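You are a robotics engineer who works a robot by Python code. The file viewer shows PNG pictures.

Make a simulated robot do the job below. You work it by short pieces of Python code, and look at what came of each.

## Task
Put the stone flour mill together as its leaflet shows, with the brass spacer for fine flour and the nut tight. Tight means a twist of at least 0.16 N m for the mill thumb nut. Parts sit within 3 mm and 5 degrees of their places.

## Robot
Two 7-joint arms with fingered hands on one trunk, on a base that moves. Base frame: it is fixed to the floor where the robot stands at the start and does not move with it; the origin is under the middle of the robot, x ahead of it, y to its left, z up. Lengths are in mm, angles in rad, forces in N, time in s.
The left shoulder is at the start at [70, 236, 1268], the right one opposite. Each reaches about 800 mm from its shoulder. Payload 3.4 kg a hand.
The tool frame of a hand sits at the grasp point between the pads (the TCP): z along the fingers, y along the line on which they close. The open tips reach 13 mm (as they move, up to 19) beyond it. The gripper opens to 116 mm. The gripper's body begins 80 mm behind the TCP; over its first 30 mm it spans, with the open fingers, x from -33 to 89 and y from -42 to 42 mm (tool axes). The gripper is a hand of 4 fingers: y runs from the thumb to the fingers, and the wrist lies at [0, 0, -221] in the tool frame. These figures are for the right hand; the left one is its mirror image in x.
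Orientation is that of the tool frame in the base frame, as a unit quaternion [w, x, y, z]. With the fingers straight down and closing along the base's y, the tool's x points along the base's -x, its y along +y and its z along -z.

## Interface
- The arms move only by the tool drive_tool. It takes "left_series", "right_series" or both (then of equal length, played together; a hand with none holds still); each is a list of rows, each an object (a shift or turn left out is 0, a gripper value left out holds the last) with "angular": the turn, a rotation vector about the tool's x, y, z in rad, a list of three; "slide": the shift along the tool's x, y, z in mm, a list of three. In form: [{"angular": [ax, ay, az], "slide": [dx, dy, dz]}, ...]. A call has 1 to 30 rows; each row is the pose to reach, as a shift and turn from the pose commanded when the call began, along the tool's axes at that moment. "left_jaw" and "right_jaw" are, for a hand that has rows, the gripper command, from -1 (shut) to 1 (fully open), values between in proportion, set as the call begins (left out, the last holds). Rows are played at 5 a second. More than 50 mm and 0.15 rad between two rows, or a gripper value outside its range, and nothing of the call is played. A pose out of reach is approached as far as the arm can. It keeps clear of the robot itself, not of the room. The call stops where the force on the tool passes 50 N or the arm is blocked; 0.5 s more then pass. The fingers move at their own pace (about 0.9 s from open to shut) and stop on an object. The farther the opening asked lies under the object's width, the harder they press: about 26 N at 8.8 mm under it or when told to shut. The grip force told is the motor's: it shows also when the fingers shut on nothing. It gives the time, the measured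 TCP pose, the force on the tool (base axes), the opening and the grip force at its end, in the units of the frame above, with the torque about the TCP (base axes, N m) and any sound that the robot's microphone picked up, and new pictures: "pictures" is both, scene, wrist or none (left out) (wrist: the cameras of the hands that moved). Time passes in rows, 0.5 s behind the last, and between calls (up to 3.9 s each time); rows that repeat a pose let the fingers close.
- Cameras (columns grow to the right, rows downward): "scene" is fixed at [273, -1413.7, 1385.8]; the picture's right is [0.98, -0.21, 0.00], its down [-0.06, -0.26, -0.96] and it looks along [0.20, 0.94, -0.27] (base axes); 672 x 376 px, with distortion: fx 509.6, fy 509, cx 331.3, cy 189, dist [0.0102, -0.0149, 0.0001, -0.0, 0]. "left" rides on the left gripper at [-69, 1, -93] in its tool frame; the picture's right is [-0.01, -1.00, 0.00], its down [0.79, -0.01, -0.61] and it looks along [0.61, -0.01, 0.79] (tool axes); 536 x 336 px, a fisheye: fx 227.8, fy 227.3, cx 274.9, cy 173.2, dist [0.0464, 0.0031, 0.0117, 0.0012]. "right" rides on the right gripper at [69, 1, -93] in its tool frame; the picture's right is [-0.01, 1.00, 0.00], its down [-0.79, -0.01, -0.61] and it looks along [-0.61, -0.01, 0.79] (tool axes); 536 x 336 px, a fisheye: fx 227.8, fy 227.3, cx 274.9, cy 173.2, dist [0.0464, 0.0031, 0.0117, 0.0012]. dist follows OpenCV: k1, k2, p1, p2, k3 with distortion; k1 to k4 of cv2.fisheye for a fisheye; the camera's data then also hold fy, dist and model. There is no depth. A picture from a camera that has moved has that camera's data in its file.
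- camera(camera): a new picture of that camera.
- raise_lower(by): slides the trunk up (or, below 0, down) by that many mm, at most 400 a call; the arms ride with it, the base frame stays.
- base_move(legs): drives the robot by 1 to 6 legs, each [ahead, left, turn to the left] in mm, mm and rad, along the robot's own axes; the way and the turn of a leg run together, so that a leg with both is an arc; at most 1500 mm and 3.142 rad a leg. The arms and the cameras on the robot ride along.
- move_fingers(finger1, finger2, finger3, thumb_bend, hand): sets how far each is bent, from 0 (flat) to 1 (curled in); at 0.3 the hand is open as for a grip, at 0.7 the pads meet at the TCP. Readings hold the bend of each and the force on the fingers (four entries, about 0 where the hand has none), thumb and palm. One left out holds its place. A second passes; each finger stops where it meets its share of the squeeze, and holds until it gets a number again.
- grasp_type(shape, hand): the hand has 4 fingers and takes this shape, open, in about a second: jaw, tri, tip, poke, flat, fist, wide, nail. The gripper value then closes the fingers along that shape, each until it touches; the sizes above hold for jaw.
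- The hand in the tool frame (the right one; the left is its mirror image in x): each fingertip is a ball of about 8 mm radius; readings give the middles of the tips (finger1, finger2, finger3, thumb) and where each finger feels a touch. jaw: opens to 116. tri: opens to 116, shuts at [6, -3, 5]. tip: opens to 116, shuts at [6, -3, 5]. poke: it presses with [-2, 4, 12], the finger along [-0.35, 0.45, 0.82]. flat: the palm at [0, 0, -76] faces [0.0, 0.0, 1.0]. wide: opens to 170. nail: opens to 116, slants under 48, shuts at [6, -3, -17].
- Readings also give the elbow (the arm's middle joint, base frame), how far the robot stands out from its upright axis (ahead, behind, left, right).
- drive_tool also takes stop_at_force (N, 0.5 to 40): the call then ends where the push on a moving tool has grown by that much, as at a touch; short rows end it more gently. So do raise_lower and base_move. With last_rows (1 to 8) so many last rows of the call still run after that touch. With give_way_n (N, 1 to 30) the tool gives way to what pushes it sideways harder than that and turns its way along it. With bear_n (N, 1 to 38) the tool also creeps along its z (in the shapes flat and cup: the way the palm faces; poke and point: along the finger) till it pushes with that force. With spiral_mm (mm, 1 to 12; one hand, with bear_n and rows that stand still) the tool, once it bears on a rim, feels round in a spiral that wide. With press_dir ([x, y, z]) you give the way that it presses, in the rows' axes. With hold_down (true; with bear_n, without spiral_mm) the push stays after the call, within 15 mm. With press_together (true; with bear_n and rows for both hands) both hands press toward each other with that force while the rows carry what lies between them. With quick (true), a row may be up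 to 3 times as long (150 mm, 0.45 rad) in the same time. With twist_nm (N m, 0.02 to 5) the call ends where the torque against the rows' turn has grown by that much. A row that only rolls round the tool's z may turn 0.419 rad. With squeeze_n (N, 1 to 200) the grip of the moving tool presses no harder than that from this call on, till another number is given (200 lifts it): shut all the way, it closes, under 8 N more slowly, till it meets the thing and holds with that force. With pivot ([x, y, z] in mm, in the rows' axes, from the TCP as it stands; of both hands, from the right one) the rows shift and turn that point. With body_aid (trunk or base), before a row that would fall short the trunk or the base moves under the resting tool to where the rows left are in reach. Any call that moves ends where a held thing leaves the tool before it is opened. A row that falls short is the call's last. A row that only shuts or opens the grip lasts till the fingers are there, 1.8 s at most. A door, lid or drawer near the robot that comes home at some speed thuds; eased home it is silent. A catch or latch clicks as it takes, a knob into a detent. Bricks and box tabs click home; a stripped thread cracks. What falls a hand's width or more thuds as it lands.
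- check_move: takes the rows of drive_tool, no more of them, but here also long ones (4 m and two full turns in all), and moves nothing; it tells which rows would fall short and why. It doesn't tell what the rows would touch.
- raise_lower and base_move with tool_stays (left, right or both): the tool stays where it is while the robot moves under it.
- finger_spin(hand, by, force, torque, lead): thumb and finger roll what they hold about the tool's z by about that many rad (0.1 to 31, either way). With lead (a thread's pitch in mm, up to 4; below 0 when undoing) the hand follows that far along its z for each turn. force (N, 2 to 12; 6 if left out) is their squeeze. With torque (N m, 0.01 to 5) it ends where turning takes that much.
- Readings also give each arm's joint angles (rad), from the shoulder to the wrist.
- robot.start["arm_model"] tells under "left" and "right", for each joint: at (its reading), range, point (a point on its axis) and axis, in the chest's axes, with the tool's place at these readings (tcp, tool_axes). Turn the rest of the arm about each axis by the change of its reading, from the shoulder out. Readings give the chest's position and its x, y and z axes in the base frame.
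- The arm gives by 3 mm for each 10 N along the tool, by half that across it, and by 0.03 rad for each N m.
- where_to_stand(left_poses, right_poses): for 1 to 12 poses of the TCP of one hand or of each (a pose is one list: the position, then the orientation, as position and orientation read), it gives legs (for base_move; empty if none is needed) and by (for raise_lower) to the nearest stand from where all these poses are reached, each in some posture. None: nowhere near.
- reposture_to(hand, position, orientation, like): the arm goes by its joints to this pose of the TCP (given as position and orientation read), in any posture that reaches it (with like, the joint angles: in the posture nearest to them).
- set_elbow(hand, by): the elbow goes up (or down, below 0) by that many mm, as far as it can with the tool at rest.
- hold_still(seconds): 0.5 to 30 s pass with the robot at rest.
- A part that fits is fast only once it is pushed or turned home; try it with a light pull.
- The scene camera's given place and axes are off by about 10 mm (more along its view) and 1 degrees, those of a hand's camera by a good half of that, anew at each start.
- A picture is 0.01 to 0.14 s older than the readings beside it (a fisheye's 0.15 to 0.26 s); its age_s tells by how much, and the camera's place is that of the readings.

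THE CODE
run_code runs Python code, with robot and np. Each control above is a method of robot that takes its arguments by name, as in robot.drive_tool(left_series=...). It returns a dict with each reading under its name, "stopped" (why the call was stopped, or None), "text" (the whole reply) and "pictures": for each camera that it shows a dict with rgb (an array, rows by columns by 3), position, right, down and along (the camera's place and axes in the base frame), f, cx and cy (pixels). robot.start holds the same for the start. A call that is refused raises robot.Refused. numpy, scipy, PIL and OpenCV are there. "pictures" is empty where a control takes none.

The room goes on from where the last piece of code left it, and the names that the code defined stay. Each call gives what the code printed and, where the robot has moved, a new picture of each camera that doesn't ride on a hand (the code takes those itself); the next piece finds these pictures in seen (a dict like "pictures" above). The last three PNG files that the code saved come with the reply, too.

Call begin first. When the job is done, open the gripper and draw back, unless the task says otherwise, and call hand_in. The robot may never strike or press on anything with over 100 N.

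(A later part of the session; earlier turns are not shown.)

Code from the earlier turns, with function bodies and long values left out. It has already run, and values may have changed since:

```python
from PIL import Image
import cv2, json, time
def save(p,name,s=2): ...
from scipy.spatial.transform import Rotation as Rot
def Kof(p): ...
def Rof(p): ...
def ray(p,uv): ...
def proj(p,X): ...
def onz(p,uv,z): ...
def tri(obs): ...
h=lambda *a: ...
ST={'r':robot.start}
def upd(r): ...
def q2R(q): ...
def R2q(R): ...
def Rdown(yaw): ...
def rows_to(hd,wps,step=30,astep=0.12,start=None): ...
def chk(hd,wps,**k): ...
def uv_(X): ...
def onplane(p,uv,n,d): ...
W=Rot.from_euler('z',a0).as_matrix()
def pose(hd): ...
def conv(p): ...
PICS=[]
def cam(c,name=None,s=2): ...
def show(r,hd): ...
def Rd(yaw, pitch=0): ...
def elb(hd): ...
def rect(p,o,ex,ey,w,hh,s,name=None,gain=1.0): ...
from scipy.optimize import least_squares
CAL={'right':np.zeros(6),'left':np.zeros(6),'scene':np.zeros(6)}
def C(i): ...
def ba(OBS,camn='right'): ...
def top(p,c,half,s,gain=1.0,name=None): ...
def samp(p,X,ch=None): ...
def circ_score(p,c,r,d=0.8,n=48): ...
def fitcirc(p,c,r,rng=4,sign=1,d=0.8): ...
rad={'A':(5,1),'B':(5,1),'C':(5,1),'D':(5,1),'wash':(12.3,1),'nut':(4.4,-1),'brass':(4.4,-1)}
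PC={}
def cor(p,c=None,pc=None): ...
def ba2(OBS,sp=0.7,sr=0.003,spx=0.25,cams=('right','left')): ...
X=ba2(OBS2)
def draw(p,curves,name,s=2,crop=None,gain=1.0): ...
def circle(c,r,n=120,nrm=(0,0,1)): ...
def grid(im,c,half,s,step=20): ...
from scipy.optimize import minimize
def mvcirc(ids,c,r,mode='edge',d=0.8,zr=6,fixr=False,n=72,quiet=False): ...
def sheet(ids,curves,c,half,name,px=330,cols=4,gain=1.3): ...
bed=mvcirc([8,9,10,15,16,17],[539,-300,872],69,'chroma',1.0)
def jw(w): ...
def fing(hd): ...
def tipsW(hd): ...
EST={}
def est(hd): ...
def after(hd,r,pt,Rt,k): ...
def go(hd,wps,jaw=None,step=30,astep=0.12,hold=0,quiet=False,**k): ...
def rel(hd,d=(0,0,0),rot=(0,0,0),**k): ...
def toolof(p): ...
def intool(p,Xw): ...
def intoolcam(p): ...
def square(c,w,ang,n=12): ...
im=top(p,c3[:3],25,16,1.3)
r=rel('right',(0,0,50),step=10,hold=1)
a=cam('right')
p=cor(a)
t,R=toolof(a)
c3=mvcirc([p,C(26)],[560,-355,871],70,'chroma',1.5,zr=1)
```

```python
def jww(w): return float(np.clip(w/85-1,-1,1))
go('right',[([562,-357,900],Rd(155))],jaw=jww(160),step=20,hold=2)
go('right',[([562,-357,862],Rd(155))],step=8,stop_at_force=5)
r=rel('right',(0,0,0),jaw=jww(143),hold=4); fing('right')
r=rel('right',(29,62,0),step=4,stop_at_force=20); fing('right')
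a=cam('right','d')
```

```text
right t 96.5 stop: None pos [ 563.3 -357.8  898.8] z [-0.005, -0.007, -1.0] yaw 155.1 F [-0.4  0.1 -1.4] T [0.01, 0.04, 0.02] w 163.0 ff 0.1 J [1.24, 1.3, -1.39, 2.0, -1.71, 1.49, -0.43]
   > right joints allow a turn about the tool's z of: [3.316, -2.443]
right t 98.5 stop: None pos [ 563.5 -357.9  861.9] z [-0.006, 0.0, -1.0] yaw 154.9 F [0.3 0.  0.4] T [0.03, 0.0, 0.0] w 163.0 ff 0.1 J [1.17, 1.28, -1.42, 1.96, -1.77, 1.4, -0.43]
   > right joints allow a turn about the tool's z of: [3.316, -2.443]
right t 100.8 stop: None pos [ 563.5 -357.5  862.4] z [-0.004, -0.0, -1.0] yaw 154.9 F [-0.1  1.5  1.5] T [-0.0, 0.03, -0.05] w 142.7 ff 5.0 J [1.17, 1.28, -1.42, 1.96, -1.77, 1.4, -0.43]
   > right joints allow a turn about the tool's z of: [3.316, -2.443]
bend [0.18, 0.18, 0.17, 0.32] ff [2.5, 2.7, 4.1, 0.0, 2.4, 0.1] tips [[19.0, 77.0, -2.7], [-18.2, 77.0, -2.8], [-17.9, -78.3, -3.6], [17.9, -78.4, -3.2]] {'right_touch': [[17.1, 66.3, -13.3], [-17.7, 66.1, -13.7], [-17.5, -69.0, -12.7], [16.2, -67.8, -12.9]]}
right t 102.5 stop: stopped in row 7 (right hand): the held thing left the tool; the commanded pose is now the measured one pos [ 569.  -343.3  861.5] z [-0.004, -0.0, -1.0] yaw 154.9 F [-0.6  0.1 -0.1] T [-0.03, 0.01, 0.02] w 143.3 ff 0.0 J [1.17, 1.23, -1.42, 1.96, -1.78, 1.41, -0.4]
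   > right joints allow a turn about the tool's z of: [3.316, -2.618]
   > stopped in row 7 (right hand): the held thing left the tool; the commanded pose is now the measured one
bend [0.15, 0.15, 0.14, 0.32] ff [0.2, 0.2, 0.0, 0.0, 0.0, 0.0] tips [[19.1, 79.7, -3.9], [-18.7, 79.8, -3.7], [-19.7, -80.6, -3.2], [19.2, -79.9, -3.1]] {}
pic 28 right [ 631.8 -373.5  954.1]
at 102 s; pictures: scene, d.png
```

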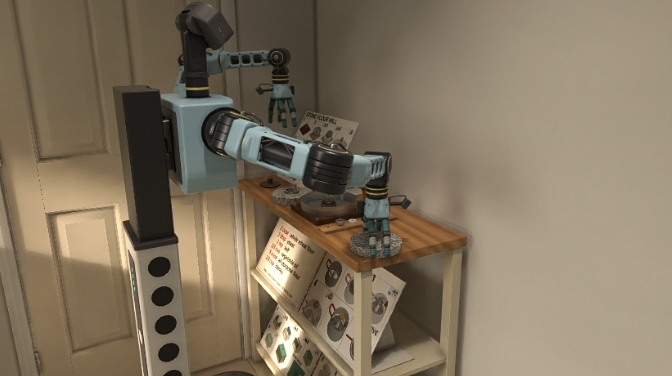

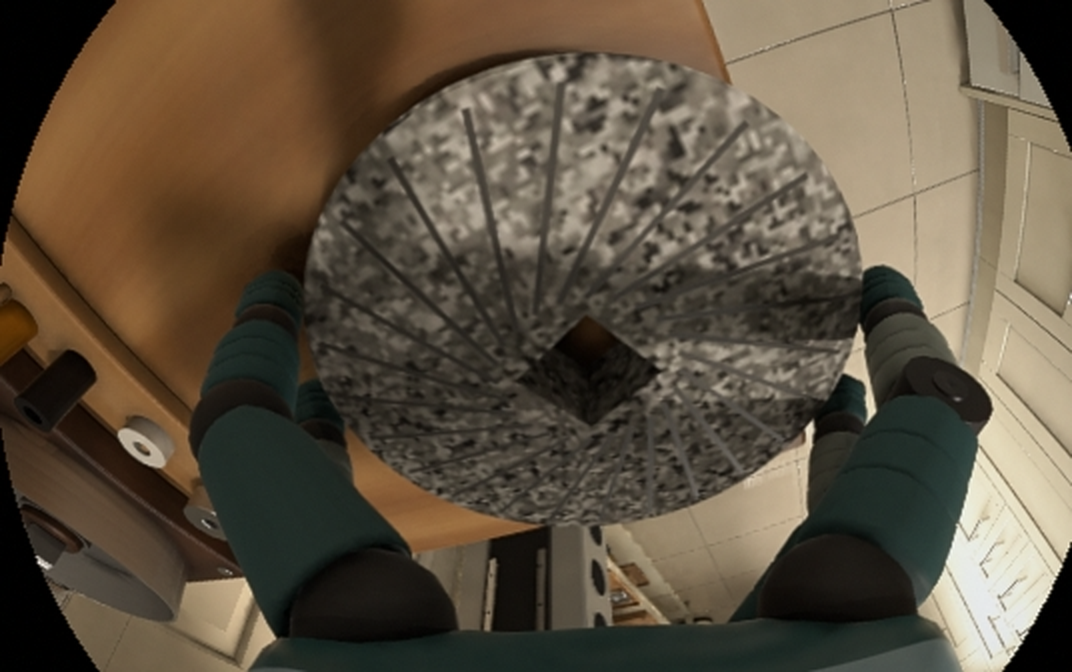

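```python
for k in range(4):
    p0=est('right')[0]
    if p0[1]>-296: break
    r=go('right',[([594,-290,862],Rd(155))],step=4,stop_at_force=20); fing('right')
a=cam('right','d')
```

```text
right t 106.0 stop: None pos [ 591.7 -292.9  862.7] z [-0.004, -0.005, -1.0] yaw 154.9 F [-2.4 -3.   1.3] T [-0.07, 0.02, 0.01] w 145.0 ff 0.1 J [1.19, 1.04, -1.41, 1.87, -1.8, 1.47, -0.3]
   > right joints allow a turn about the tool's z of: [3.316, -2.618]
bend [0.18, 0.18, 0.16, 0.32] ff [2.6, 2.4, 0.1, 0.0, 0.0, 0.0] tips [[18.9, 78.4, -3.0], [-19.2, 77.0, -3.0], [-19.4, -79.6, -4.2], [19.2, -79.9, -3.1]] {'right_touch': [[17.1, 68.3, -11.2], [-17.3, 67.6, -10.5], None, None]}
pic 29 right [ 655.6 -321.9  956.7]
at 106 s; pictures: scene, d.png
```

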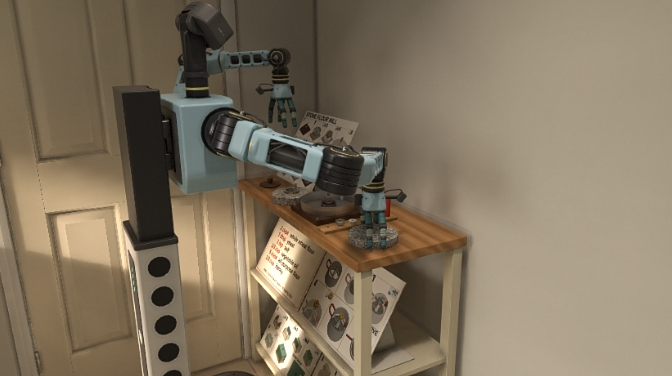

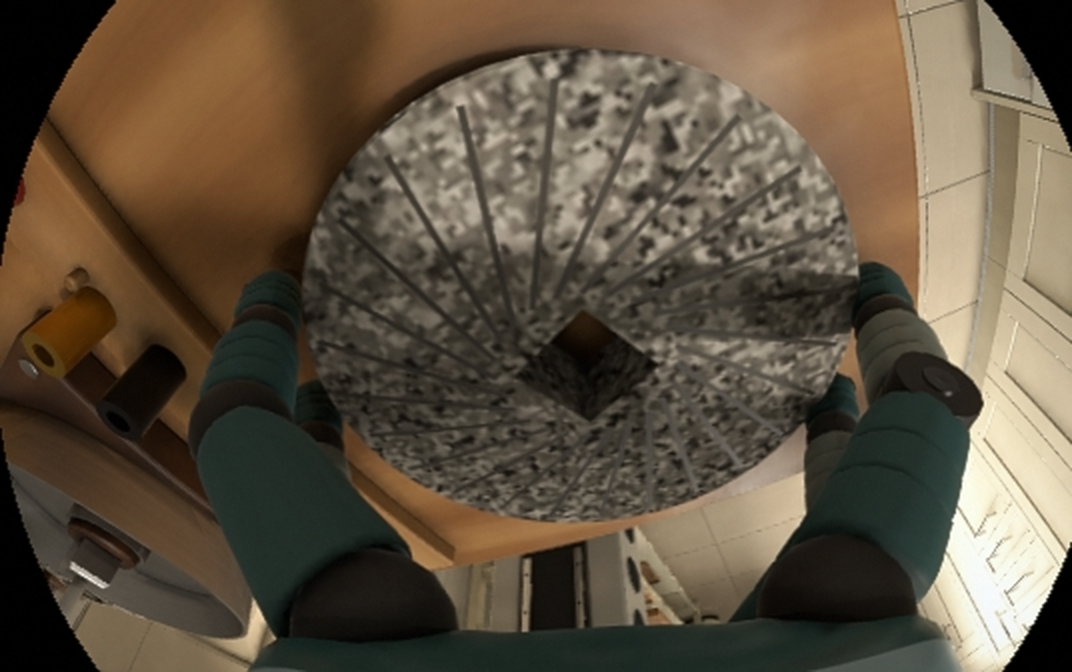

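```python
def brief(hd):
    r=ST['r']; p,R=pose(hd); f=lambda L:[None if x is None else [round(x[1],1),round(x[2],1)] for x in L]
    print('t',r['t'],'z',round(p[2],1),'F',W.T@np.array(r[hd+'_ft_force']),'T',np.round(W.T@np.array(r[hd+'_torque']),2).tolist(),'w',r[hd+'_grip_width'],'ff',r[hd+'_finger forces'],'tips',f(r[hd+'_fingertips']),'touch',f(r.get(hd+'_touch',[])),r['stopped'])
r=go('right',[([592,-292,866],Rd(155))],quiet=True,hold=1); brief('right')
r=rel('right',(0,0,0),jaw=jww(128),hold=5,quiet=True); brief('right')
for k in range(4):
    r=rel('right',(0,0,2),hold=3,quiet=True); brief('right')
    if r['stopped']: break
r=upd(robot.hold_still(seconds=2)); brief('right')
a=cam('right','d')
```

```text
t 107.0 z 865.7 F [-1.8 -1.3  0.8] T [0.01, -0.03, 0.01] w 144.5 ff [0.9, 0.7, 0.1, 0.0, 0.0, 0.0] tips [[78.4, -3.0], [79.1, -3.0], [-79.6, -4.2], [-79.9, -3.1]] touch [[68.9, -8.5], [69.4, -9.2], None, None] None
t 109.0 z 866.2 F [1.3 2.3 4.1] T [-0.08, 0.12, 0.03] w 137.9 ff [22.6, 24.2, 23.7, 0.0, 25.0, 0.1] tips [[77.3, -2.3], [76.0, -1.9], [-70.8, 1.5], [-71.4, 0.4]] touch [[70.1, -7.1], [69.5, -7.3], [-64.3, -6.9], [-65.4, -6.9]] None
t 109.9 z 866.4 F [ 2.   3.  -1.4] T [-0.12, 0.09, 0.0] w 137.8 ff [22.6, 23.7, 24.1, 0.0, 25.6, 0.0] tips [[76.0, -2.2], [76.0, -1.9], [-70.8, 1.5], [-72.3, -0.5]] touch [[70.6, -5.5], [69.8, -6.2], [-63.7, -5.3], [-64.7, -5.9]] None
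t 110.8 z 867.2 F [ 1.9  2.  -3.8] T [-0.06, 0.04, -0.05] w 137.8 ff [22.6, 23.5, 23.8, 0.1, 25.2, 0.0] tips [[76.0, -2.2], [76.0, -1.9], [-70.8, 1.5], [-71.0, 0.2]] touch [[70.1, -6.3], [69.4, -5.5], [-64.2, -5.9], [-64.8, -6.1]] None
t 111.7 z 866.9 F [-0.2  0.6 -7.7] T [-0.07, 0.04, 0.01] w 138.2 ff [22.7, 23.5, 22.3, 0.0, 24.4, 0.0] tips [[76.0, -2.2], [76.0, -1.9], [-70.8, 1.5], [-71.0, 0.2]] touch [[70.1, -6.0], [69.4, -5.6], [-64.1, -6.6], [-65.0, -6.3]] None
t 113.1 z 871.2 F [ 0.7  0.3 -7.5] T [-0.02, 0.04, -0.01] w 137.8 ff [21.8, 24.0, 23.6, 0.0, 24.3, 0.0] tips [[76.0, -2.2], [74.7, -0.6], [-69.7, 1.6], [-70.6, 0.8]] touch [[71.0, -3.3], [71.0, -2.8], [-63.8, -6.3], [-63.7, -6.3]] None
t 115.1 z 871.3 F [ 1.3  1.5 -7.9] T [-0.03, 0.05, 0.04] w 137.8 ff [21.6, 24.1, 23.4, 0.1, 24.5, 0.0] tips [[76.0, -2.2], [74.7, -0.6], [-69.7, 1.6], [-70.6, 0.8]] touch [[71.5, -3.2], [70.6, -3.0], [-64.2, -5.7], [-63.7, -6.3]] None
pic 30 right [ 655.8 -321.5  965.2]
at 115 s; pictures: scene, d.png
```

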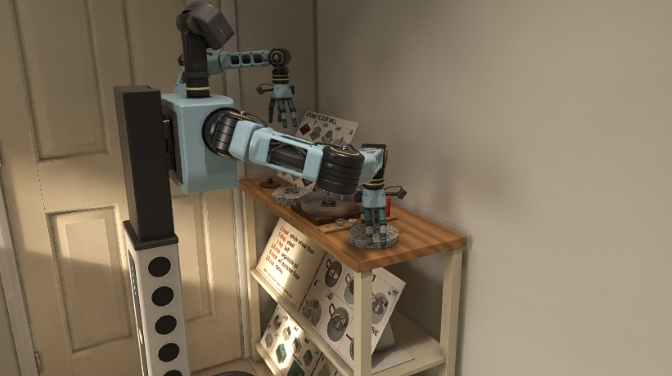

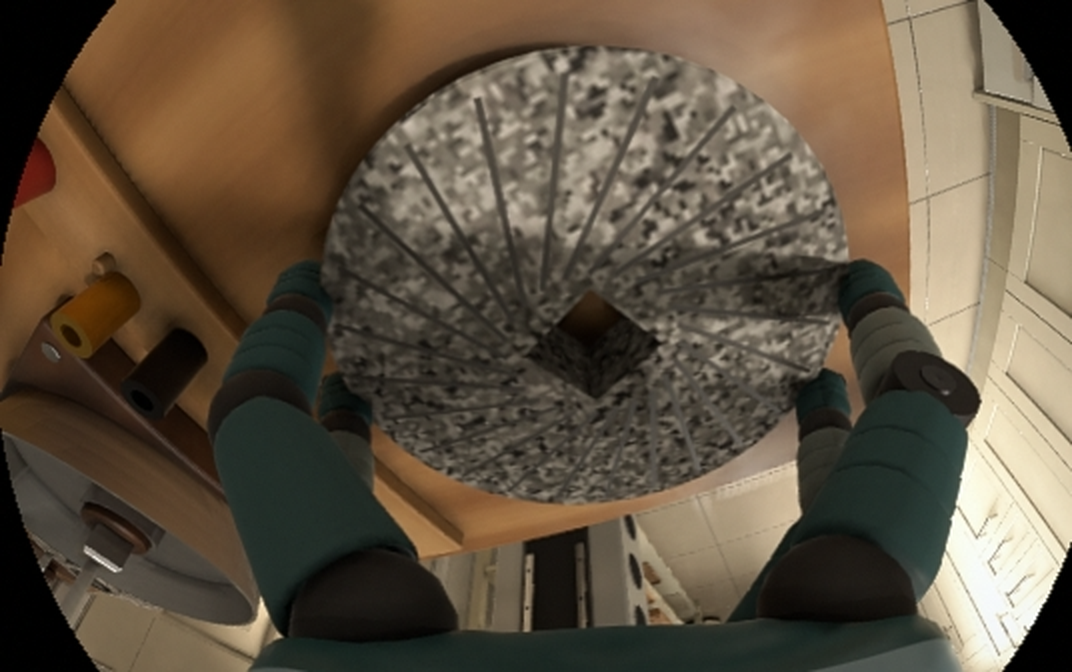

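```python
r=rel('right',(0,0,-6),step=2,hold=2,quiet=True); brief('right')
r=rel('right',(0,0,0),jaw=jww(160),hold=4,quiet=True); brief('right')
r=rel('right',(0,0,80),step=15)
go('right',[([640,-300,990],Rd(180))])
ims=[]
r=rel('right',(0,0,0),jaw=jww(134),hold=4,quiet=True); fing('right'); ims.append(cam('right')['rgb'])
r=upd(robot.grasp_type(shape='jaw',hand='right')); fing('right')
for b in (0.22,0.15,0.0):
    r=upd(robot.move_fingers(finger1=b,finger2=b,finger3=b,thumb_bend=b,hand='right')); fing('right'); print(r['right_grip_width']); ims.append(cam('right')['rgb'])
im=np.vstack([np.hstack(ims[:2]),np.hstack(ims[2:])]); Image.fromarray(im).resize((1500,940),Image.LANCZOS).save('d.png')
```

```text
t 116.8 z 870.4 F [0.9 0.8 3.8] T [-0.58, 0.37, 0.1] w 137.9 ff [23.2, 25.0, 23.8, 0.1, 24.6, 0.1] tips [[76.0, -2.2], [76.3, -1.6], [-69.7, 1.6], [-70.6, 0.8]] touch [[71.5, -3.3], [69.7, -2.9], [-64.1, -6.6], [-63.4, -6.1]] None
t 119.5 z 870.7 F [ 0.8 -0.1 -0.1] T [0.03, 0.01, -0.01] w 161.0 ff [0.0, 0.1, 0.0, 0.0, 0.0, 0.0] tips [[88.4, -8.4], [89.7, -8.5], [-89.8, -8.9], [-88.9, -8.3]] touch [] None
right t 121.3 stop: None pos [ 593.9 -292.5  947.3] z [0.001, 0.002, -1.0] yaw 155.0 F [ 0.1  0.3 -0.2] T [0.02, -0.01, 0.01] w 161.0 ff 0.2 J [1.31, 1.07, -1.3, 1.94, -1.67, 1.65, -0.28]
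   > right joints allow a turn about the tool's z of: [3.316, -2.618]
right t 122.6 stop: None pos [ 640.5 -301.4  990.4] z [0.003, 0.006, -1.0] yaw 179.9 F [ 0.3  0.3 -0.2] T [0.02, 0.02, 0.06] w 161.0 ff 0.0 J [1.41, 0.95, -1.26, 1.7, -1.64, 1.75, -0.84]
   > right joints allow a turn about the tool's z of: [3.84, -2.094]
bend [0.21, 0.21, 0.21, 0.31] ff [0.0, 0.1, 0.0, 0.0, 0.1, 0.0] tips [[19.2, 75.2, -1.8], [-18.7, 75.1, -0.5], [-18.3, -75.1, 0.0], [18.7, -74.8, -1.0]] {}
bend [0.3, 0.29, 0.29, 0.25] ff [0.0, 0.0, 0.0, 0.0, 0.0, 0.1] tips [[19.0, 67.1, 3.9], [-18.9, 67.8, 4.1], [-18.8, -66.7, 4.4], [19.1, -66.8, 4.9]] {}
bend [0.23, 0.23, 0.22, 0.22] ff [0.1, 0.1, 0.1, 0.0, 0.0, 0.1] tips [[19.6, 73.0, 1.9], [-18.7, 73.2, 2.2], [-18.9, -72.5, 1.4], [19.3, -72.7, 1.4]] {}
130.8
bend [0.15, 0.15, 0.15, 0.15] ff [0.0, 0.0, 0.1, 0.0, 0.0, 0.0] tips [[19.0, 79.5, -1.9], [-19.4, 80.0, -1.5], [-19.4, -79.8, -2.3], [19.0, -79.8, -2.6]] {}
144.1
bend [0.01, 0.01, 0.0, 0.01] ff [0.1, 0.0, 0.0, 0.1, 0.0, 0.0] tips [[18.9, 90.6, -11.5], [-18.3, 92.3, -11.1], [-18.9, -92.4, -10.1], [19.4, -92.4, -10.5]] {}
167.9
at 128 s; pictures: scene, d.png
```

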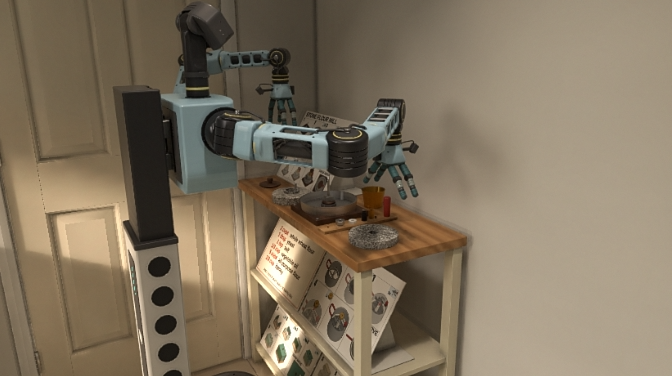

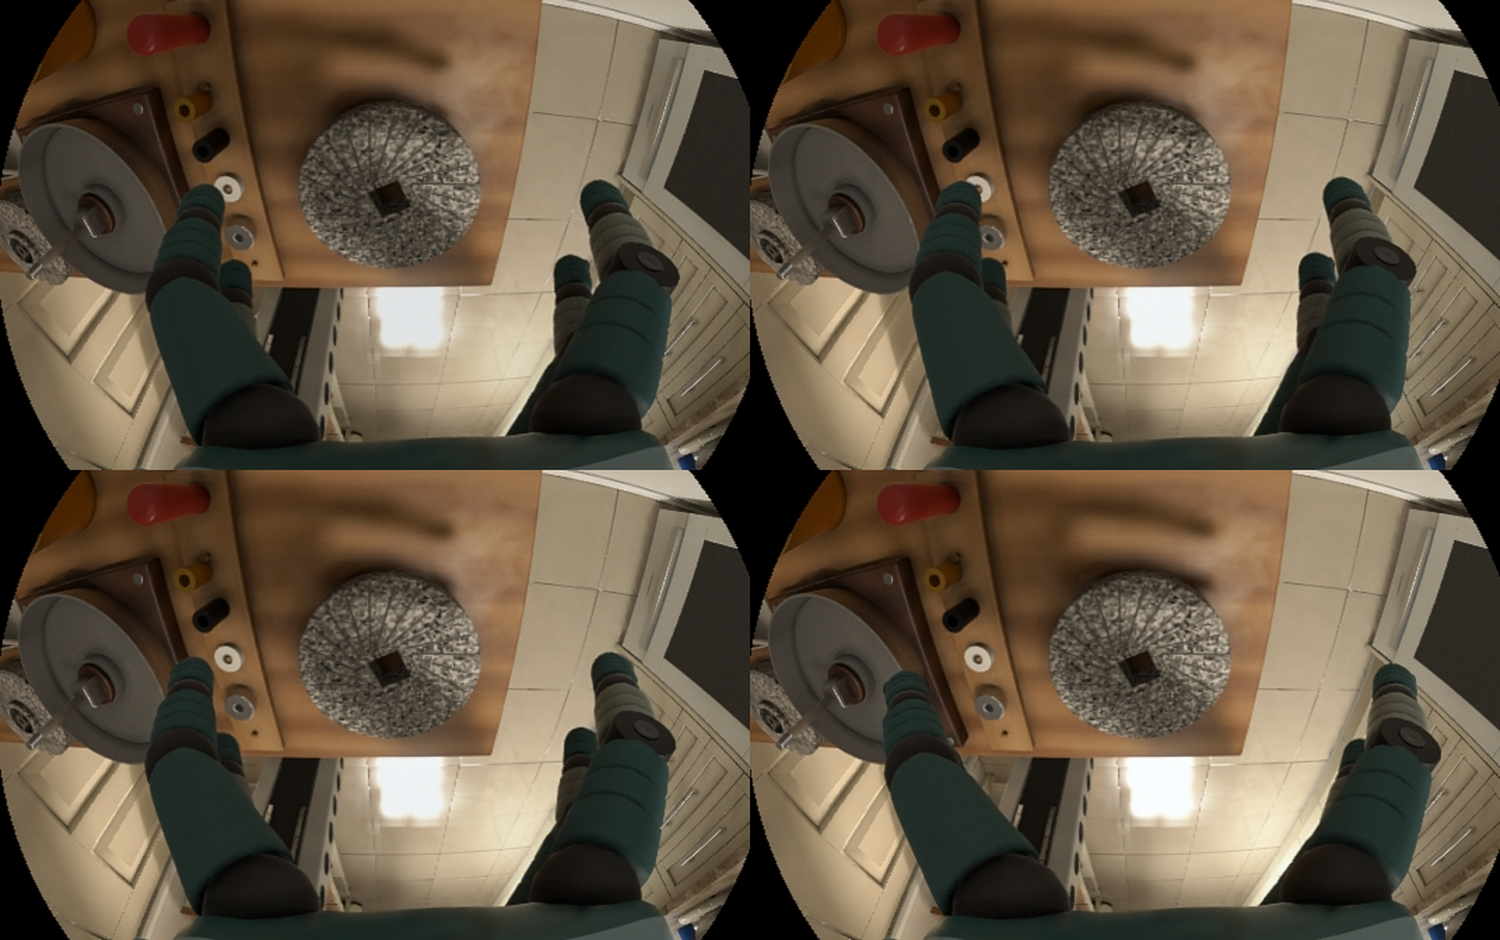

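```python
def fitsq(p,c,w=24.3,ang=0,rng=10,sign=-1,n=14):
    s_=np.linspace(-0.8,0.8,n)[:,None]
    def sc(x,d):
        a=np.radians(x[2]); e1=np.array([np.cos(a),np.sin(a),0]);e2=np.array([-e1[1],e1[0],0]); cc=np.array([x[0],x[1],c[2]]); I=[];O=[]
        for e,f in((e1,e2),(-e1,e2),(e2,e1),(-e2,e1)):
            b=cc+x[3]/2*(e+f*s_); I.append(b-d*e); O.append(b+d*e)
        v=np.log(samp(p,np.vstack(I+O)).sum(1)+20); g=sign*(v[:4*n]-v[4*n:])
        return -np.mean(np.sign(g)*np.sqrt(np.abs(g)))
    best=None
    for a0_ in np.arange(ang-rng,ang+rng+1,10):
        x=np.array([c[0],c[1],a0_,w])
        for d,st in((2.5,2),(0.7,.6)):
            s=minimize(sc,x,args=(d,),method='Nelder-Mead',options=dict(initial_simplex=np.vstack([x,x+st*np.diag([1,1,3,.5])]),xatol=.03,fatol=1e-4)); x=s.x
        if best is None or s.fun<best[0]: best=(s.fun,x)
    print('sq',best[1],round(best[0],3)); return best[1]
r=upd(robot.grasp_type(shape='wide',hand='right'))
go('right',[([593,-294,910],Rd(170))],jaw=jww(160),hold=2)
a=cam('right'); p=cor(a); print(toolof(a)[0])
c3=mvcirc([p],[593,-294,872],70,'chroma',1.5,zr=0)
sq=fitsq(p,c3[:3],ang=20,rng=20)
draw(p,[circle(c3[:3],c3[3]),square([sq[0],sq[1],872],sq[3],sq[2])],'d',2,None,1.0);
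```

```text
right t 130.4 stop: None pos [ 590.7 -293.4  908.1] z [0.007, 0.002, -1.0] yaw 170.1 F [-0.3 -0.3  0.3] T [-0.03, -0.04, 0.01] w 159.2 ff 0.0 J [1.23, 1.08, -1.33, 1.94, -1.74, 1.56, -0.56]
   > right joints allow a turn about the tool's z of: [3.491, -2.443]
[ 590.6 -294.1  907. ]
circ [ 592.8 -294.9  872.    69.7] -0.333
sq [ 592.4 -294.8   24.1   24.7] -0.896
at 130 s; pictures: scene, d.png
```

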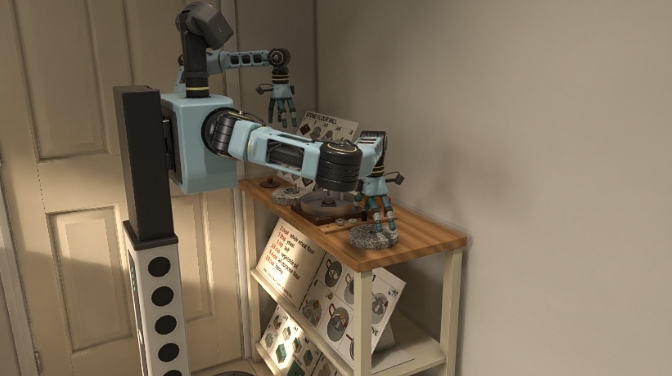

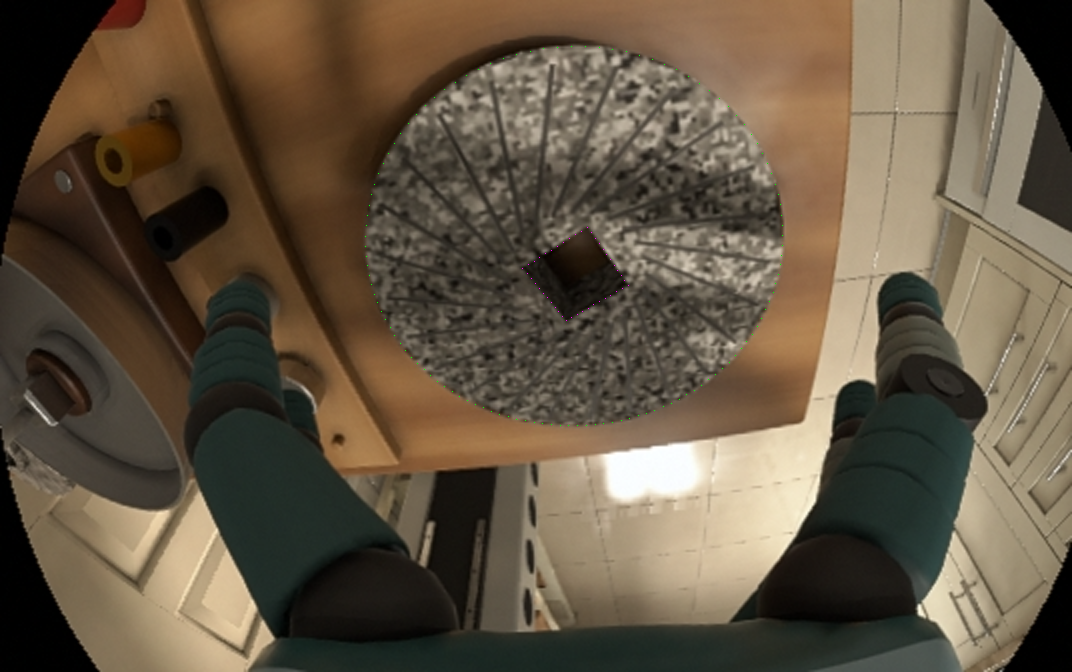

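```python
go('right',[([592.6,-294.8,900],Rd(190))],hold=1,quiet=True)
go('right',[([592.6,-294.8,863],Rd(190))],step=8,stop_at_force=5)
r=rel('right',(0,0,0),jaw=jww(135),hold=4,quiet=True); brief('right')
r=go('right',[([600,-313,864],Rd(190-24.4))],step=3,astep=0.04,hold=2); brief('right')
r=rel('right',(0,0,0),jaw=jww(160),hold=4,quiet=True)
r=rel('right',(0,0,45),step=15,hold=2)
a=cam('right'); p=cor(a); print(toolof(a)[0])
c3=mvcirc([p],[600,-313,872],70,'chroma',1.5,zr=0)
sq=fitsq(p,c3[:3],ang=0,rng=10)
draw(p,[circle(c3[:3],c3[3]),square([sq[0],sq[1],872],sq[3],sq[2])],'d',2,None,1.0);
```

```text
right t 133.4 stop: None pos [ 591.6 -293.9  862.3] z [-0.002, 0.002, -1.0] yaw -170.1 F [-0.6  0.9  0.7] T [0.0, -0.02, 0.01] w 159.3 ff 0.1 J [1.21, 1.06, -1.43, 1.89, -1.79, 1.45, -0.91]
   > right joints allow a turn about the tool's z of: [3.84, -2.094]
t 135.1 z 863.5 F [-2.3 -0.7  3.8] T [-0.0, -0.04, -0.02] w 142.9 ff [21.8, 21.2, 20.7, 0.0, 22.1, 0.0] tips [[76.2, -1.9], [75.3, -2.9], [-73.5, -0.9], [-74.3, -2.1]] touch [[67.9, -10.8], [66.7, -11.3], [-67.0, -9.8], [-67.5, -9.4]] None
right t 137.8 stop: None pos [ 600.  -312.1  864.8] z [0.001, 0.012, -1.0] yaw 166.3 F [-1.6  3.6  3.1] T [0.26, -0.11, 0.31] w 142.8 ff 24.1 J [1.2, 1.09, -1.4, 1.85, -1.78, 1.46, -0.57]
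   > right joints allow a turn about the tool's z of: [3.491, -2.443]
t 137.8 z 864.8 F [-1.6  3.6  3.1] T [0.26, -0.11, 0.31] w 142.8 ff [20.0, 20.1, 21.7, 0.0, 22.7, 0.0] tips [[74.6, -1.4], [74.5, -1.0], [-75.4, -0.8], [-74.3, -2.1]] touch [[66.9, -8.7], [66.3, -9.1], [-67.8, -8.0], [-68.9, -8.1]] None
right t 141.3 stop: None pos [ 600.1 -313.8  906.9] z [0.007, 0.004, -1.0] yaw 165.8 F [0.6 0.8 0.2] T [-0.02, 0.02, 0.02] w 157.7 ff 0.0 J [1.26, 1.11, -1.35, 1.89, -1.72, 1.55, -0.55]
   > right joints allow a turn about the tool's z of: [3.491, -2.443]
[ 600.1 -313.6  906. ]
circ [ 600.9 -312.8  872.    71.3] -0.338
sq [ 600.1 -312.7    1.1   25.3] -0.931
at 141 s; pictures: scene, d.png
```

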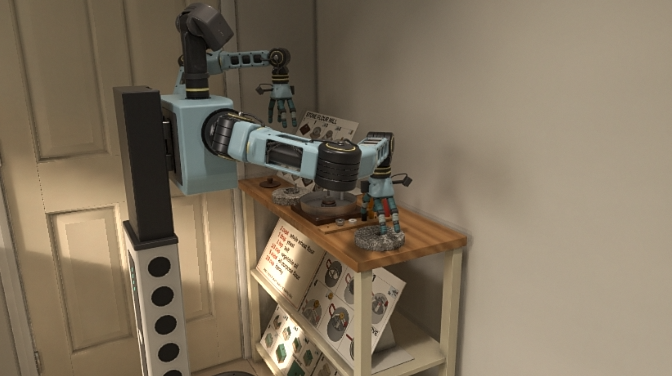

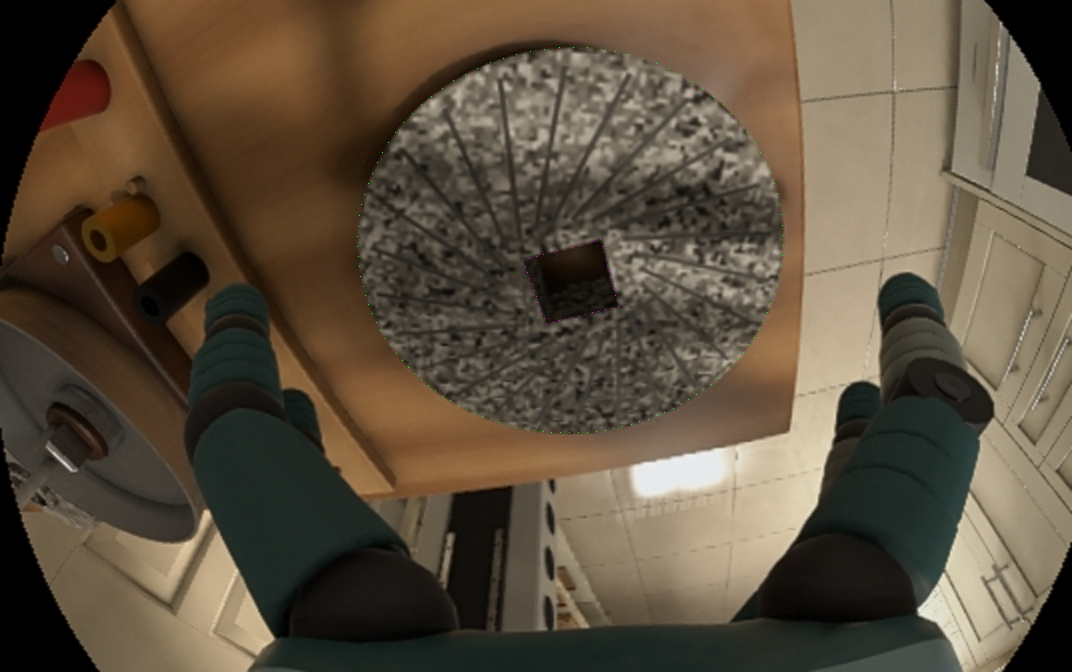

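```python
go('right',[([600,-313,1030],Rd(150))],quiet=True)
r=upd(robot.grasp_type(shape='jaw',hand='right'))
go('right',[([600,-280,1030],Rd(90))],jaw=jw(60))
r=upd(robot.base_move(legs=[[0,-125,0]])); EST.clear()
xy=r['robot x, y, heading']; print(W.T@np.array([xy[0],xy[1],0]),xy[2]); show(r,'right'); show(r,'left')
go('left',[([600,60,1060],Rd(90))],jaw=jw(60)); print(elb('left'),elb('right'))
def rows2(wl,wr,step=30,astep=0.12):
    out={}; S_={h_:est(h_) for h_ in('left','right')}; cur=dict(S_); out={'left':[],'right':[]}
    for a_,b_ in zip(wl,wr):
        tg={'left':a_,'right':b_}; n=1
        for h_ in tg:
            n=max(n,int(np.ceil(np.linalg.norm(np.array(tg[h_][0])-cur[h_][0])/step)),int(np.ceil(Rot.from_matrix(cur[h_][1].T@tg[h_][1]).magnitude()/astep)))
        for h_ in tg:
            pa,Ra=cur[h_]; pb,Rb=np.array(tg[h_][0],float),tg[h_][1]; rv=Rot.from_matrix(Ra.T@Rb).as_rotvec(); p0,R0=S_[h_]
            for i in range(1,n+1):
                p=pa+(pb-pa)*i/n; R=Ra@Rot.from_rotvec(rv*i/n).as_matrix()
                out[h_].append({'slide':[float(x) for x in R0.T@(p-p0)],'angular':[float(x) for x in Rot.from_matrix(R0.T@R).as_rotvec()]})
            cur[h_]=(pb,Rb)
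    return out
path=[(600,-313,1030),(600,-313,866),(600,-313,1010),(600,-16,1010),(600,-16,904)]
o=rows2([([x,y+82,z],Rd(90)) for x,y,z in path],[([x,y-82,z],Rd(90)) for x,y,z in path],step=1e9,astep=1.5)
print(robot.check_move(left_series=o['left'],right_series=o['right'])['text'])
```

```text
right t 146.1 stop: None pos [ 600.9 -280.6 1030.6] z [-0.0, -0.003, -1.0] yaw 89.7 F [-0.7 -1.2  0.2] T [0.02, -0.02, -0.01] w 59.3 ff 0.0 J [1.5, 0.99, -1.24, 1.87, -1.53, 1.84, 0.89]
   > right joints allow a turn about the tool's z of: [2.094, -3.84]
[ 145.3 -165.2    0. ] 0.304
right t 147.8 stop: None pos [ 600.7 -407.8 1029.9] z [-0.002, -0.001, -1.0] yaw 89.7 F [-0.2  0.5  0.5] T [0.02, 0.04, 0.01] w 59.3 ff 0.1 J [1.49, 0.99, -1.24, 1.87, -1.53, 1.84, 0.88]
left t 147.8 stop: None pos [ 562.1  123.5 1122.2] z [0.002, -0.002, -1.0] yaw 179.9 F [-0.4  0.2  0. ] T [0.0, 0.01, 0.01] w 115.9 ff 0.1 J [-0.48, 2.13, 0.8, 1.88, -1.03, 1.63, 2.24]
left t 151.7 stop: None pos [ 599.9   61.7 1057.7] z [0.001, -0.004, -1.0] yaw 90.1 F [ 0.2 -0.2 -0.6] T [-0.0, 0.02, 0.03] w 59.2 ff 0.0 J [-0.8, 2.29, 0.96, 1.84, -1.11, 1.46, 0.81]
   > left joints allow a turn about the tool's z of: [3.84, -2.269]
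[ 368.4  263.4 1297.3] [ 390.6 -612.4 1172.1]
left hand would fall short: row 1, 2, 3, 4 (row 1: joint 1, 2 at its end (1 is at the shoulder); short by 168.0 mm and 0.0 rad; another posture of the arm reaches the last pose; with body_aid the robot looks for a place from which the rows are in reach)
left fingertips at the last pose, as now bent (base frame): [[514.0, 248.0, 900.0], [525.0, 211.0, 900.0], [596.0, 233.0, 900.0], [586.0, 270.0, 899.0]]
right fingertips at the last pose, as now bent (base frame): [[573.0, 53.0, 899.0], [562.0, 90.0, 899.0], [634.0, 112.0, 899.0], [645.0, 77.0, 899.0]]
at 152 s; pictures: scene
```

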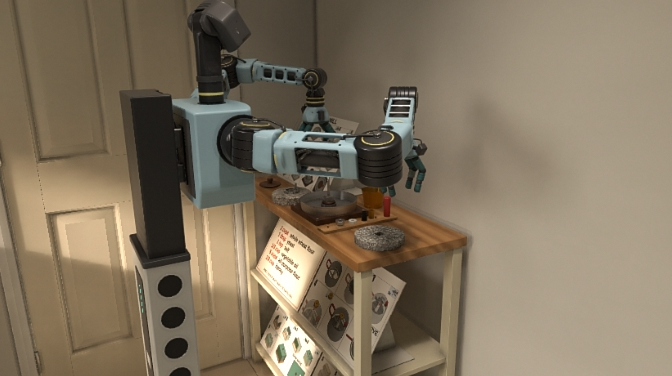

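```python
AM=robot.start['arm_model']
def fk(hd,q):
    m=AM[hd]; Rr=np.eye(3); t=np.zeros(3); pts=[]
    for i in range(7):
        pt=np.array(m['point'][i]); ax=np.array(m['axis'][i]); ax=ax/np.linalg.norm(ax)
        pts.append(Rr@pt+t)
        Ri=Rot.from_rotvec(ax*(q[i]-m['at'][i])).as_matrix(); t=t+Rr@(pt-Ri@pt); Rr=Rr@Ri
    return Rr@np.array(m['tcp'])+t,Rr@np.array(m['tool_axes']).T,np.array(pts)
import itertools
qr=np.array([1.5,0.7,-1.3,1.8,-1.6,1.75,-0.6]); pr,Rr_,ptr=fk('right',qr); M=np.diag([1,-1,1.])
res=[]
for s in itertools.product([1,-1],repeat=4):
    ql=qr*np.array([1,1,s[0],1,s[1],s[2],s[3]]); pl,Rl,ptl=fk('left',ql)
    res.append((np.abs(ptl-ptr@M).sum()+np.abs(pl-M@pr).sum(),s,np.round(Rl,2).tolist()))
for x in sorted(res)[:3]: print(x)
print(np.round(Rr_,2).tolist())
```

```text
(np.float64(12.222683803014508), (1, 1, 1, 1), [[-0.99, 0.12, 0.05], [0.12, 0.99, -0.03], [-0.05, -0.03, -1.0]])
(np.float64(12.246961643145756), (1, 1, 1, -1), [[-0.47, -0.88, 0.05], [-0.88, 0.47, -0.03], [0.01, -0.06, -1.0]])
(np.float64(33.87048625412551), (1, -1, -1, -1), [[0.48, 0.88, -0.0], [0.88, -0.48, -0.06], [-0.05, 0.03, -1.0]])
[[0.99, 0.12, 0.05], [0.11, -0.99, 0.03], [0.05, -0.03, -1.0]]
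at 152 s; pictures: none, as the robot has not moved
```

```python
def chest():
    r=ST['r']; return W.T@np.array(r['chest position']),W.T@np.array(r['chest axes']).T
def fkW(hd,q):
    c,A=chest(); p,R,pts=fk(hd,q); return c+A@p,A@R,c+pts@A.T
def ik(hd,p,R,like,w=5):
    rg=np.array(AM[hd]['range'])
    def f(q):
        pp,RR,_=fkW(hd,q); return np.r_[pp-p,300*Rot.from_matrix(R.T@RR).as_rotvec(),w*(q-like)]
    s=least_squares(f,np.clip(like,rg[:,0]+.01,rg[:,1]-.01),bounds=(rg[:,0],rg[:,1])); return s.x,np.linalg.norm(s.fun[:6])
go('left',[([570,70,1200],Rd(90))])
q0=np.array(ST['r']['left_joint angles']); print(fkW('left',q0)[0],pose('left')[0])
q1,e=ik('left',np.array([570,40,1200.]),Rd(90),np.array([1.6,0.9,-1.1,1.9,-1.4,1.85,0.9])); print(np.round(q1,2).tolist(),e)
for s in np.linspace(0,1,9):
    p,R,pts=fkW('left',q0+(q1-q0)*s); print(p,np.round(R[:,2],2).tolist(),'elb',pts[3],'wr',pts[5])
```

```text
left t 153.3 stop: None pos [ 568.9   68.2 1199.6] z [0.001, 0.006, -1.0] yaw 89.7 F [ 0.9  0.1 -0.1] T [0.02, 0.02, 0.04] w 59.3 ff 0.1 J [-0.59, 2.33, 1.09, 1.68, -0.92, 1.8, 0.76]
   > left joints allow a turn about the tool's z of: [3.84, -2.443]
[ 565.9   67.9 1200.5] [ 568.9   68.2 1199.6]
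[2.09, 0.8, -1.46, 1.65, -1.13, 2.01, 0.97] 0.20322788166118874
[ 565.9   67.9 1200.5] [0.0, 0.01, -1.0] elb [ 339.9  254.  1337.5] wr [ 565.    66.5 1421.9]
[ 550.2  168.1 1224.4] [0.08, -0.04, -1.0] elb [ 275.4  292.4 1326.2] wr [ 531.4  176.9 1444.9]
[ 524.4  236.  1216.7] [0.14, -0.16, -0.98] elb [ 231.3  322.  1286.6] wr [ 494.   272.1 1433. ]
[ 513.5  260.8 1186.9] [0.16, -0.32, -0.93] elb [ 219.1  340.1 1233.8] wr [ 478.7  332.3 1393.5]
[ 524.7  243.  1157.7] [0.12, -0.46, -0.88] elb [ 240.5  345.3 1187.3] wr [ 497.2  345.5 1352. ]
[ 547.3  193.5 1146.3] [0.04, -0.53, -0.85] elb [ 286.4  337.3 1164.5] wr [ 538.   309.8 1334.5]
[ 565.4  130.4 1154.9] [-0.04, -0.47, -0.88] elb [ 339.8  317.  1174.8] wr [ 575.2  234.5 1350. ]
[ 571.5   73.8 1174.7] [-0.07, -0.29, -0.96] elb [ 381.4  286.5 1217.5] wr [ 587.   137.3 1386.2]
[ 570.    40.  1199.9] [0.0, -0.0, -1.0] elb [ 396.2  248.3 1281.8] wr [ 569.9   40.1 1421.3]
at 153 s; pictures: scene
```

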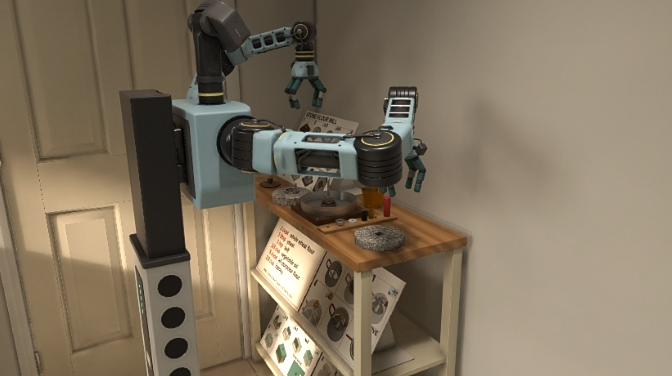

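```python
def repost(hd,p,R,like):
    r=upd(robot.reposture_to(hand=hd,position=[float(x) for x in W@np.array(p,float)],orientation=R2q(W@R),like=[float(x) for x in like])); EST.pop(hd,None); show(r,hd); return r
q1,e=ik('left',np.array([570,20,1150.]),Rd(90),np.array([1.7,0.8,-1.3,1.9,-1.4,1.85,0.9])); print(np.round(q1,2).tolist(),e)
repost('left',[570,20,1150],Rd(90),q1); print(elb('left'),ST['r']['chest position'])
o=rows2([([x,y+82,z],Rd(90)) for x,y,z in path],[([x,y-82,z],Rd(90)) for x,y,z in path],step=1e9,astep=1.5)
print(robot.check_move(left_series=o['left'],right_series=o['right'])['text'])
```

```text
[1.83, 0.79, -1.26, 1.77, -1.27, 2.01, 1.08] 0.03813136077756661
left t 157.3 stop: None pos [ 569.6   20.6 1149.8] z [0.0, 0.003, -1.0] yaw 89.8 F [-0.3  0.5 -0.4] T [-0.04, -0.01, -0.02] w 59.3 ff 0.1 J [1.83, 0.79, -1.26, 1.79, -1.26, 2.0, 1.09]
[ 418.6  248.4 1237.9] [189.6, -113.5, 1178.0]
every row is in reach
left fingertips at the last pose, as now bent (base frame): [[513.0, 244.0, 900.0], [524.0, 208.0, 900.0], [597.0, 231.0, 900.0], [586.0, 267.0, 899.0]]
right fingertips at the last pose, as now bent (base frame): [[573.0, 53.0, 899.0], [562.0, 90.0, 899.0], [634.0, 112.0, 899.0], [645.0, 77.0, 899.0]]
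at 157 s; pictures: scene
```

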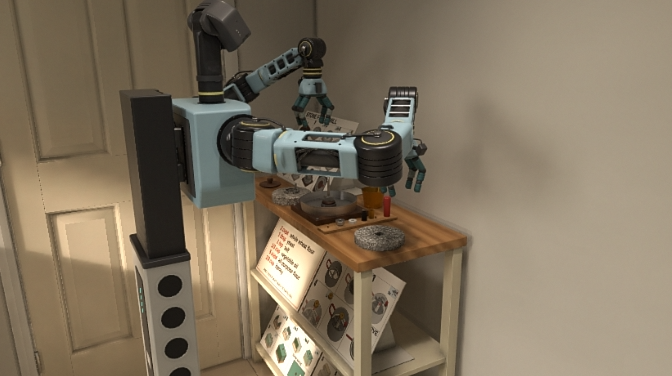

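```python
LV=[]
for pos,yaw in (([620,-100,1030],90),([640,-140,1010],40),([660,-150,1000],0),([640,-130,1010],-40),([600,-120,1020],60),([590,-140,1010],130),([590,-150,1000],170),([600,-200,990],90)):
    go('left',[(pos,Rd(yaw))],hold=1,quiet=True); LV.append(cam('left')); print(LV[-1]['id'],ST['r']['stopped'],pose('left')[0],ST['r']['left_joint angles'])
rows=[]
for k in X:
    row=[]
    for p in LV:
        im=top(cor(p),X[k],22,3,1.3).copy(); cv2.drawMarker(im,(66,66),(0,255,0),cv2.MARKER_CROSS,7,1); row.append(im)
    rows.append(np.hstack(row))
Image.fromarray(np.vstack(rows)).save('sheet.png')
```

```text
37 None [ 618.6 -100.  1028.8] [1.789, 0.445, -1.604, 1.595, -1.368, 1.627, 1.155]
38 None [ 643.  -140.4 1011.4] [1.717, 0.283, -1.581, 1.405, -1.435, 1.623, 0.25]
39 None [ 659.3 -151.8 1000.7] [1.684, 0.213, -1.569, 1.285, -1.473, 1.621, -0.497]
40 None [ 641.4 -129.5 1010.2] [1.684, 0.323, -1.553, 1.445, -1.475, 1.634, -1.141]
41 None [ 599.4 -119.5 1020.8] [1.772, 0.421, -1.6, 1.665, -1.389, 1.602, 0.721]
42 None [ 590.5 -140.1 1009.2] [1.812, 0.363, -1.676, 1.663, -1.353, 1.536, 1.981]
43 None [ 590.7 -149.  1000.8] [1.824, 0.328, -1.717, 1.644, -1.339, 1.491, 2.681]
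44 None [ 600.3 -203.2  989.8] [1.73, 0.143, -1.648, 1.45, -1.412, 1.536, 1.3]
at 177 s; pictures: scene, sheet.png
```

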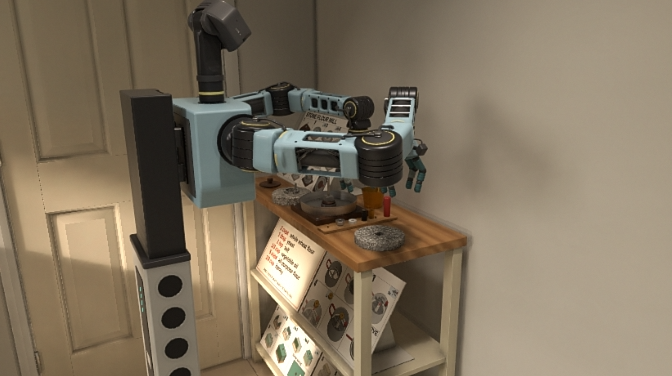

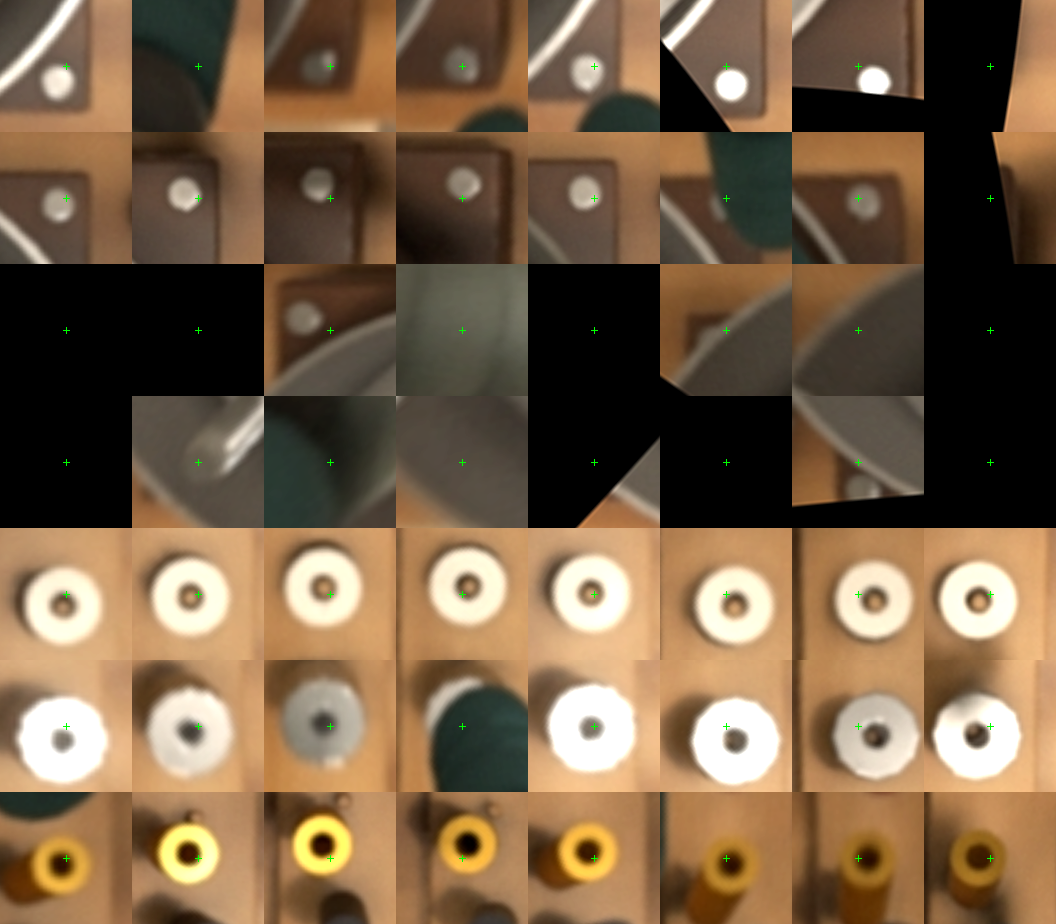

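```python
visL={'A':[37,39,40,41,42],'B':[37,38,39,40,41,43],'C':[39],'wash':list(range(37,45)),'nut':[37,38,39,41,42,43,44],'brass':list(range(37,45))}
OL=[]
for k in visL:
    for i in visL[k]:
        p=C(i); c,s=fitcirc(p,X[k],rad[k][0],10 if k=='C' else 7,rad[k][1]); OL.append((i,k,proj(p,c)))
ids=list(range(37,45))
def f(x):
    cs={i:cor(PICS[i],x[:6],x[8+6*n:14+6*n]) for n,i in enumerate(ids)}
    pc=x[8:].reshape(-1,6)
    return np.r_[np.concatenate([proj(cs[i],X[k]+[x[6],x[7],0])-u for i,k,u in OL])/0.3,(pc[:,:3]/0.7).ravel(),(pc[:,3:]/[0.002,.002,.004]).ravel(),x[:3]/5,x[3:6]/0.01,x[6:8]/5]
sc=np.r_[1,1,1,.003,.003,.003]
s=least_squares(f,np.zeros(8+48),loss='soft_l1',x_scale=np.r_[sc,1,1,np.tile(sc,8)])
print(s.x[:3],np.round(np.degrees(s.x[3:6]),2).tolist(),'world off',s.x[6:8],'rms px',0.3*np.sqrt(np.mean(s.fun[:2*len(OL)]**2)),np.round(s.x[8:].reshape(-1,6).std(0),4).tolist())
CAL['left']=s.x[:6].copy()
for n,i in enumerate(ids): PC[i]=s.x[8+6*n:14+6*n].copy()
def go2(wl,wr,jaw=None,step=30,astep=0.12,hold=0,quiet=False,**k):
    if not isinstance(wl,list): wl=[wl];wr=[wr]
    S_={h_:est(h_) for h_ in('left','right')}
    o=rows2(wl,wr,step,astep)
    for h_ in o: o[h_]+=[o[h_][-1]]*hold
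    a={'left_series':o['left'],'right_series':o['right']}
    if jaw is not None: a['left_jaw']=jaw;a['right_jaw']=jaw
    r=upd(robot.drive_tool(**a,**k))
    for h_ in o:
        s=S_[h_]; after(h_,r,s[0]+s[1]@np.array(o[h_][-1]['slide']),s[1]@Rot.from_rotvec(o[h_][-1]['angular']).as_matrix(),k)
    if not quiet: show(r,'left'); show(r,'right')
    return r
def rel2(dl,dr=None,**k):
    dr=dl if dr is None else dr
    (pl,Rl),(pr,Rr_)=est('left'),est('right')
    return go2((pl+np.array(dl,float),Rl),(pr+np.array(dr,float),Rr_),**k)
SC=np.array([600.3,-312.8])
go2(([SC[0],SC[1]+92,910],Rd(90)),([SC[0],SC[1]-92,910],Rd(90)),step=15,hold=2)
al=cam('left'); ar=cam('right'); ims=[]
for a in(al,ar):
    p=cor(a); c3=mvcirc([p],[600,-313,872],70,'chroma',1.5,zr=0); sq=fitsq(p,c3[:3],ang=0,rng=0)
    hd=a['cam']
    ims.append(draw(p,[circle(c3[:3],c3[3]),square([sq[0],sq[1],872],sq[3],sq[2])]+[circle([x[0],x[1],860],8,20) for x in tipsW(hd)],hd,2,None,1.0))
```

```text
[3.1 1.  7.3] [0.12, -0.01, 0.22] world off [ 0.6 -1.3] rms px 0.15706141994373782 [0.633, 0.6839, 0.3529, 0.0006, 0.0006, 0.006]
left t 179.4 stop: None pos [ 599.4 -223.4  911. ] z [0.002, 0.001, -1.0] yaw 90.4 F [-0.2 -0.7 -0.4] T [0.02, 0.03, 0.0] w 59.3 ff 0.2 J [1.6, 0.06, -1.74, 1.37, -1.51, 1.41, 1.31]
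   > left joints allow a turn about the tool's z of: [4.189, -1.745]
   > right joints allow a turn about the tool's z of: [2.094, -3.84]
right t 179.4 stop: None pos [ 601.5 -403.1  909.7] z [-0.002, -0.001, -1.0] yaw 89.7 F [ 0.9 -0.6  0.2] T [0.01, 0.04, 0.0] w 59.4 ff 0.1 J [1.27, 1.0, -1.35, 1.89, -1.74, 1.58, 0.87]
   > left joints allow a turn about the tool's z of: [4.189, -1.745]
   > right joints allow a turn about the tool's z of: [2.094, -3.84]
circ [ 601.3 -314.1  872.    71.3] -0.21
sq [ 601.3 -315.2    0.6   23.6] -0.691
circ [ 602.1 -315.3  872.    77.2] -0.268
sq [ 602.5 -308.3   -0.    24.3] -0.71
at 179 s; pictures: scene, left.png, right.png
```

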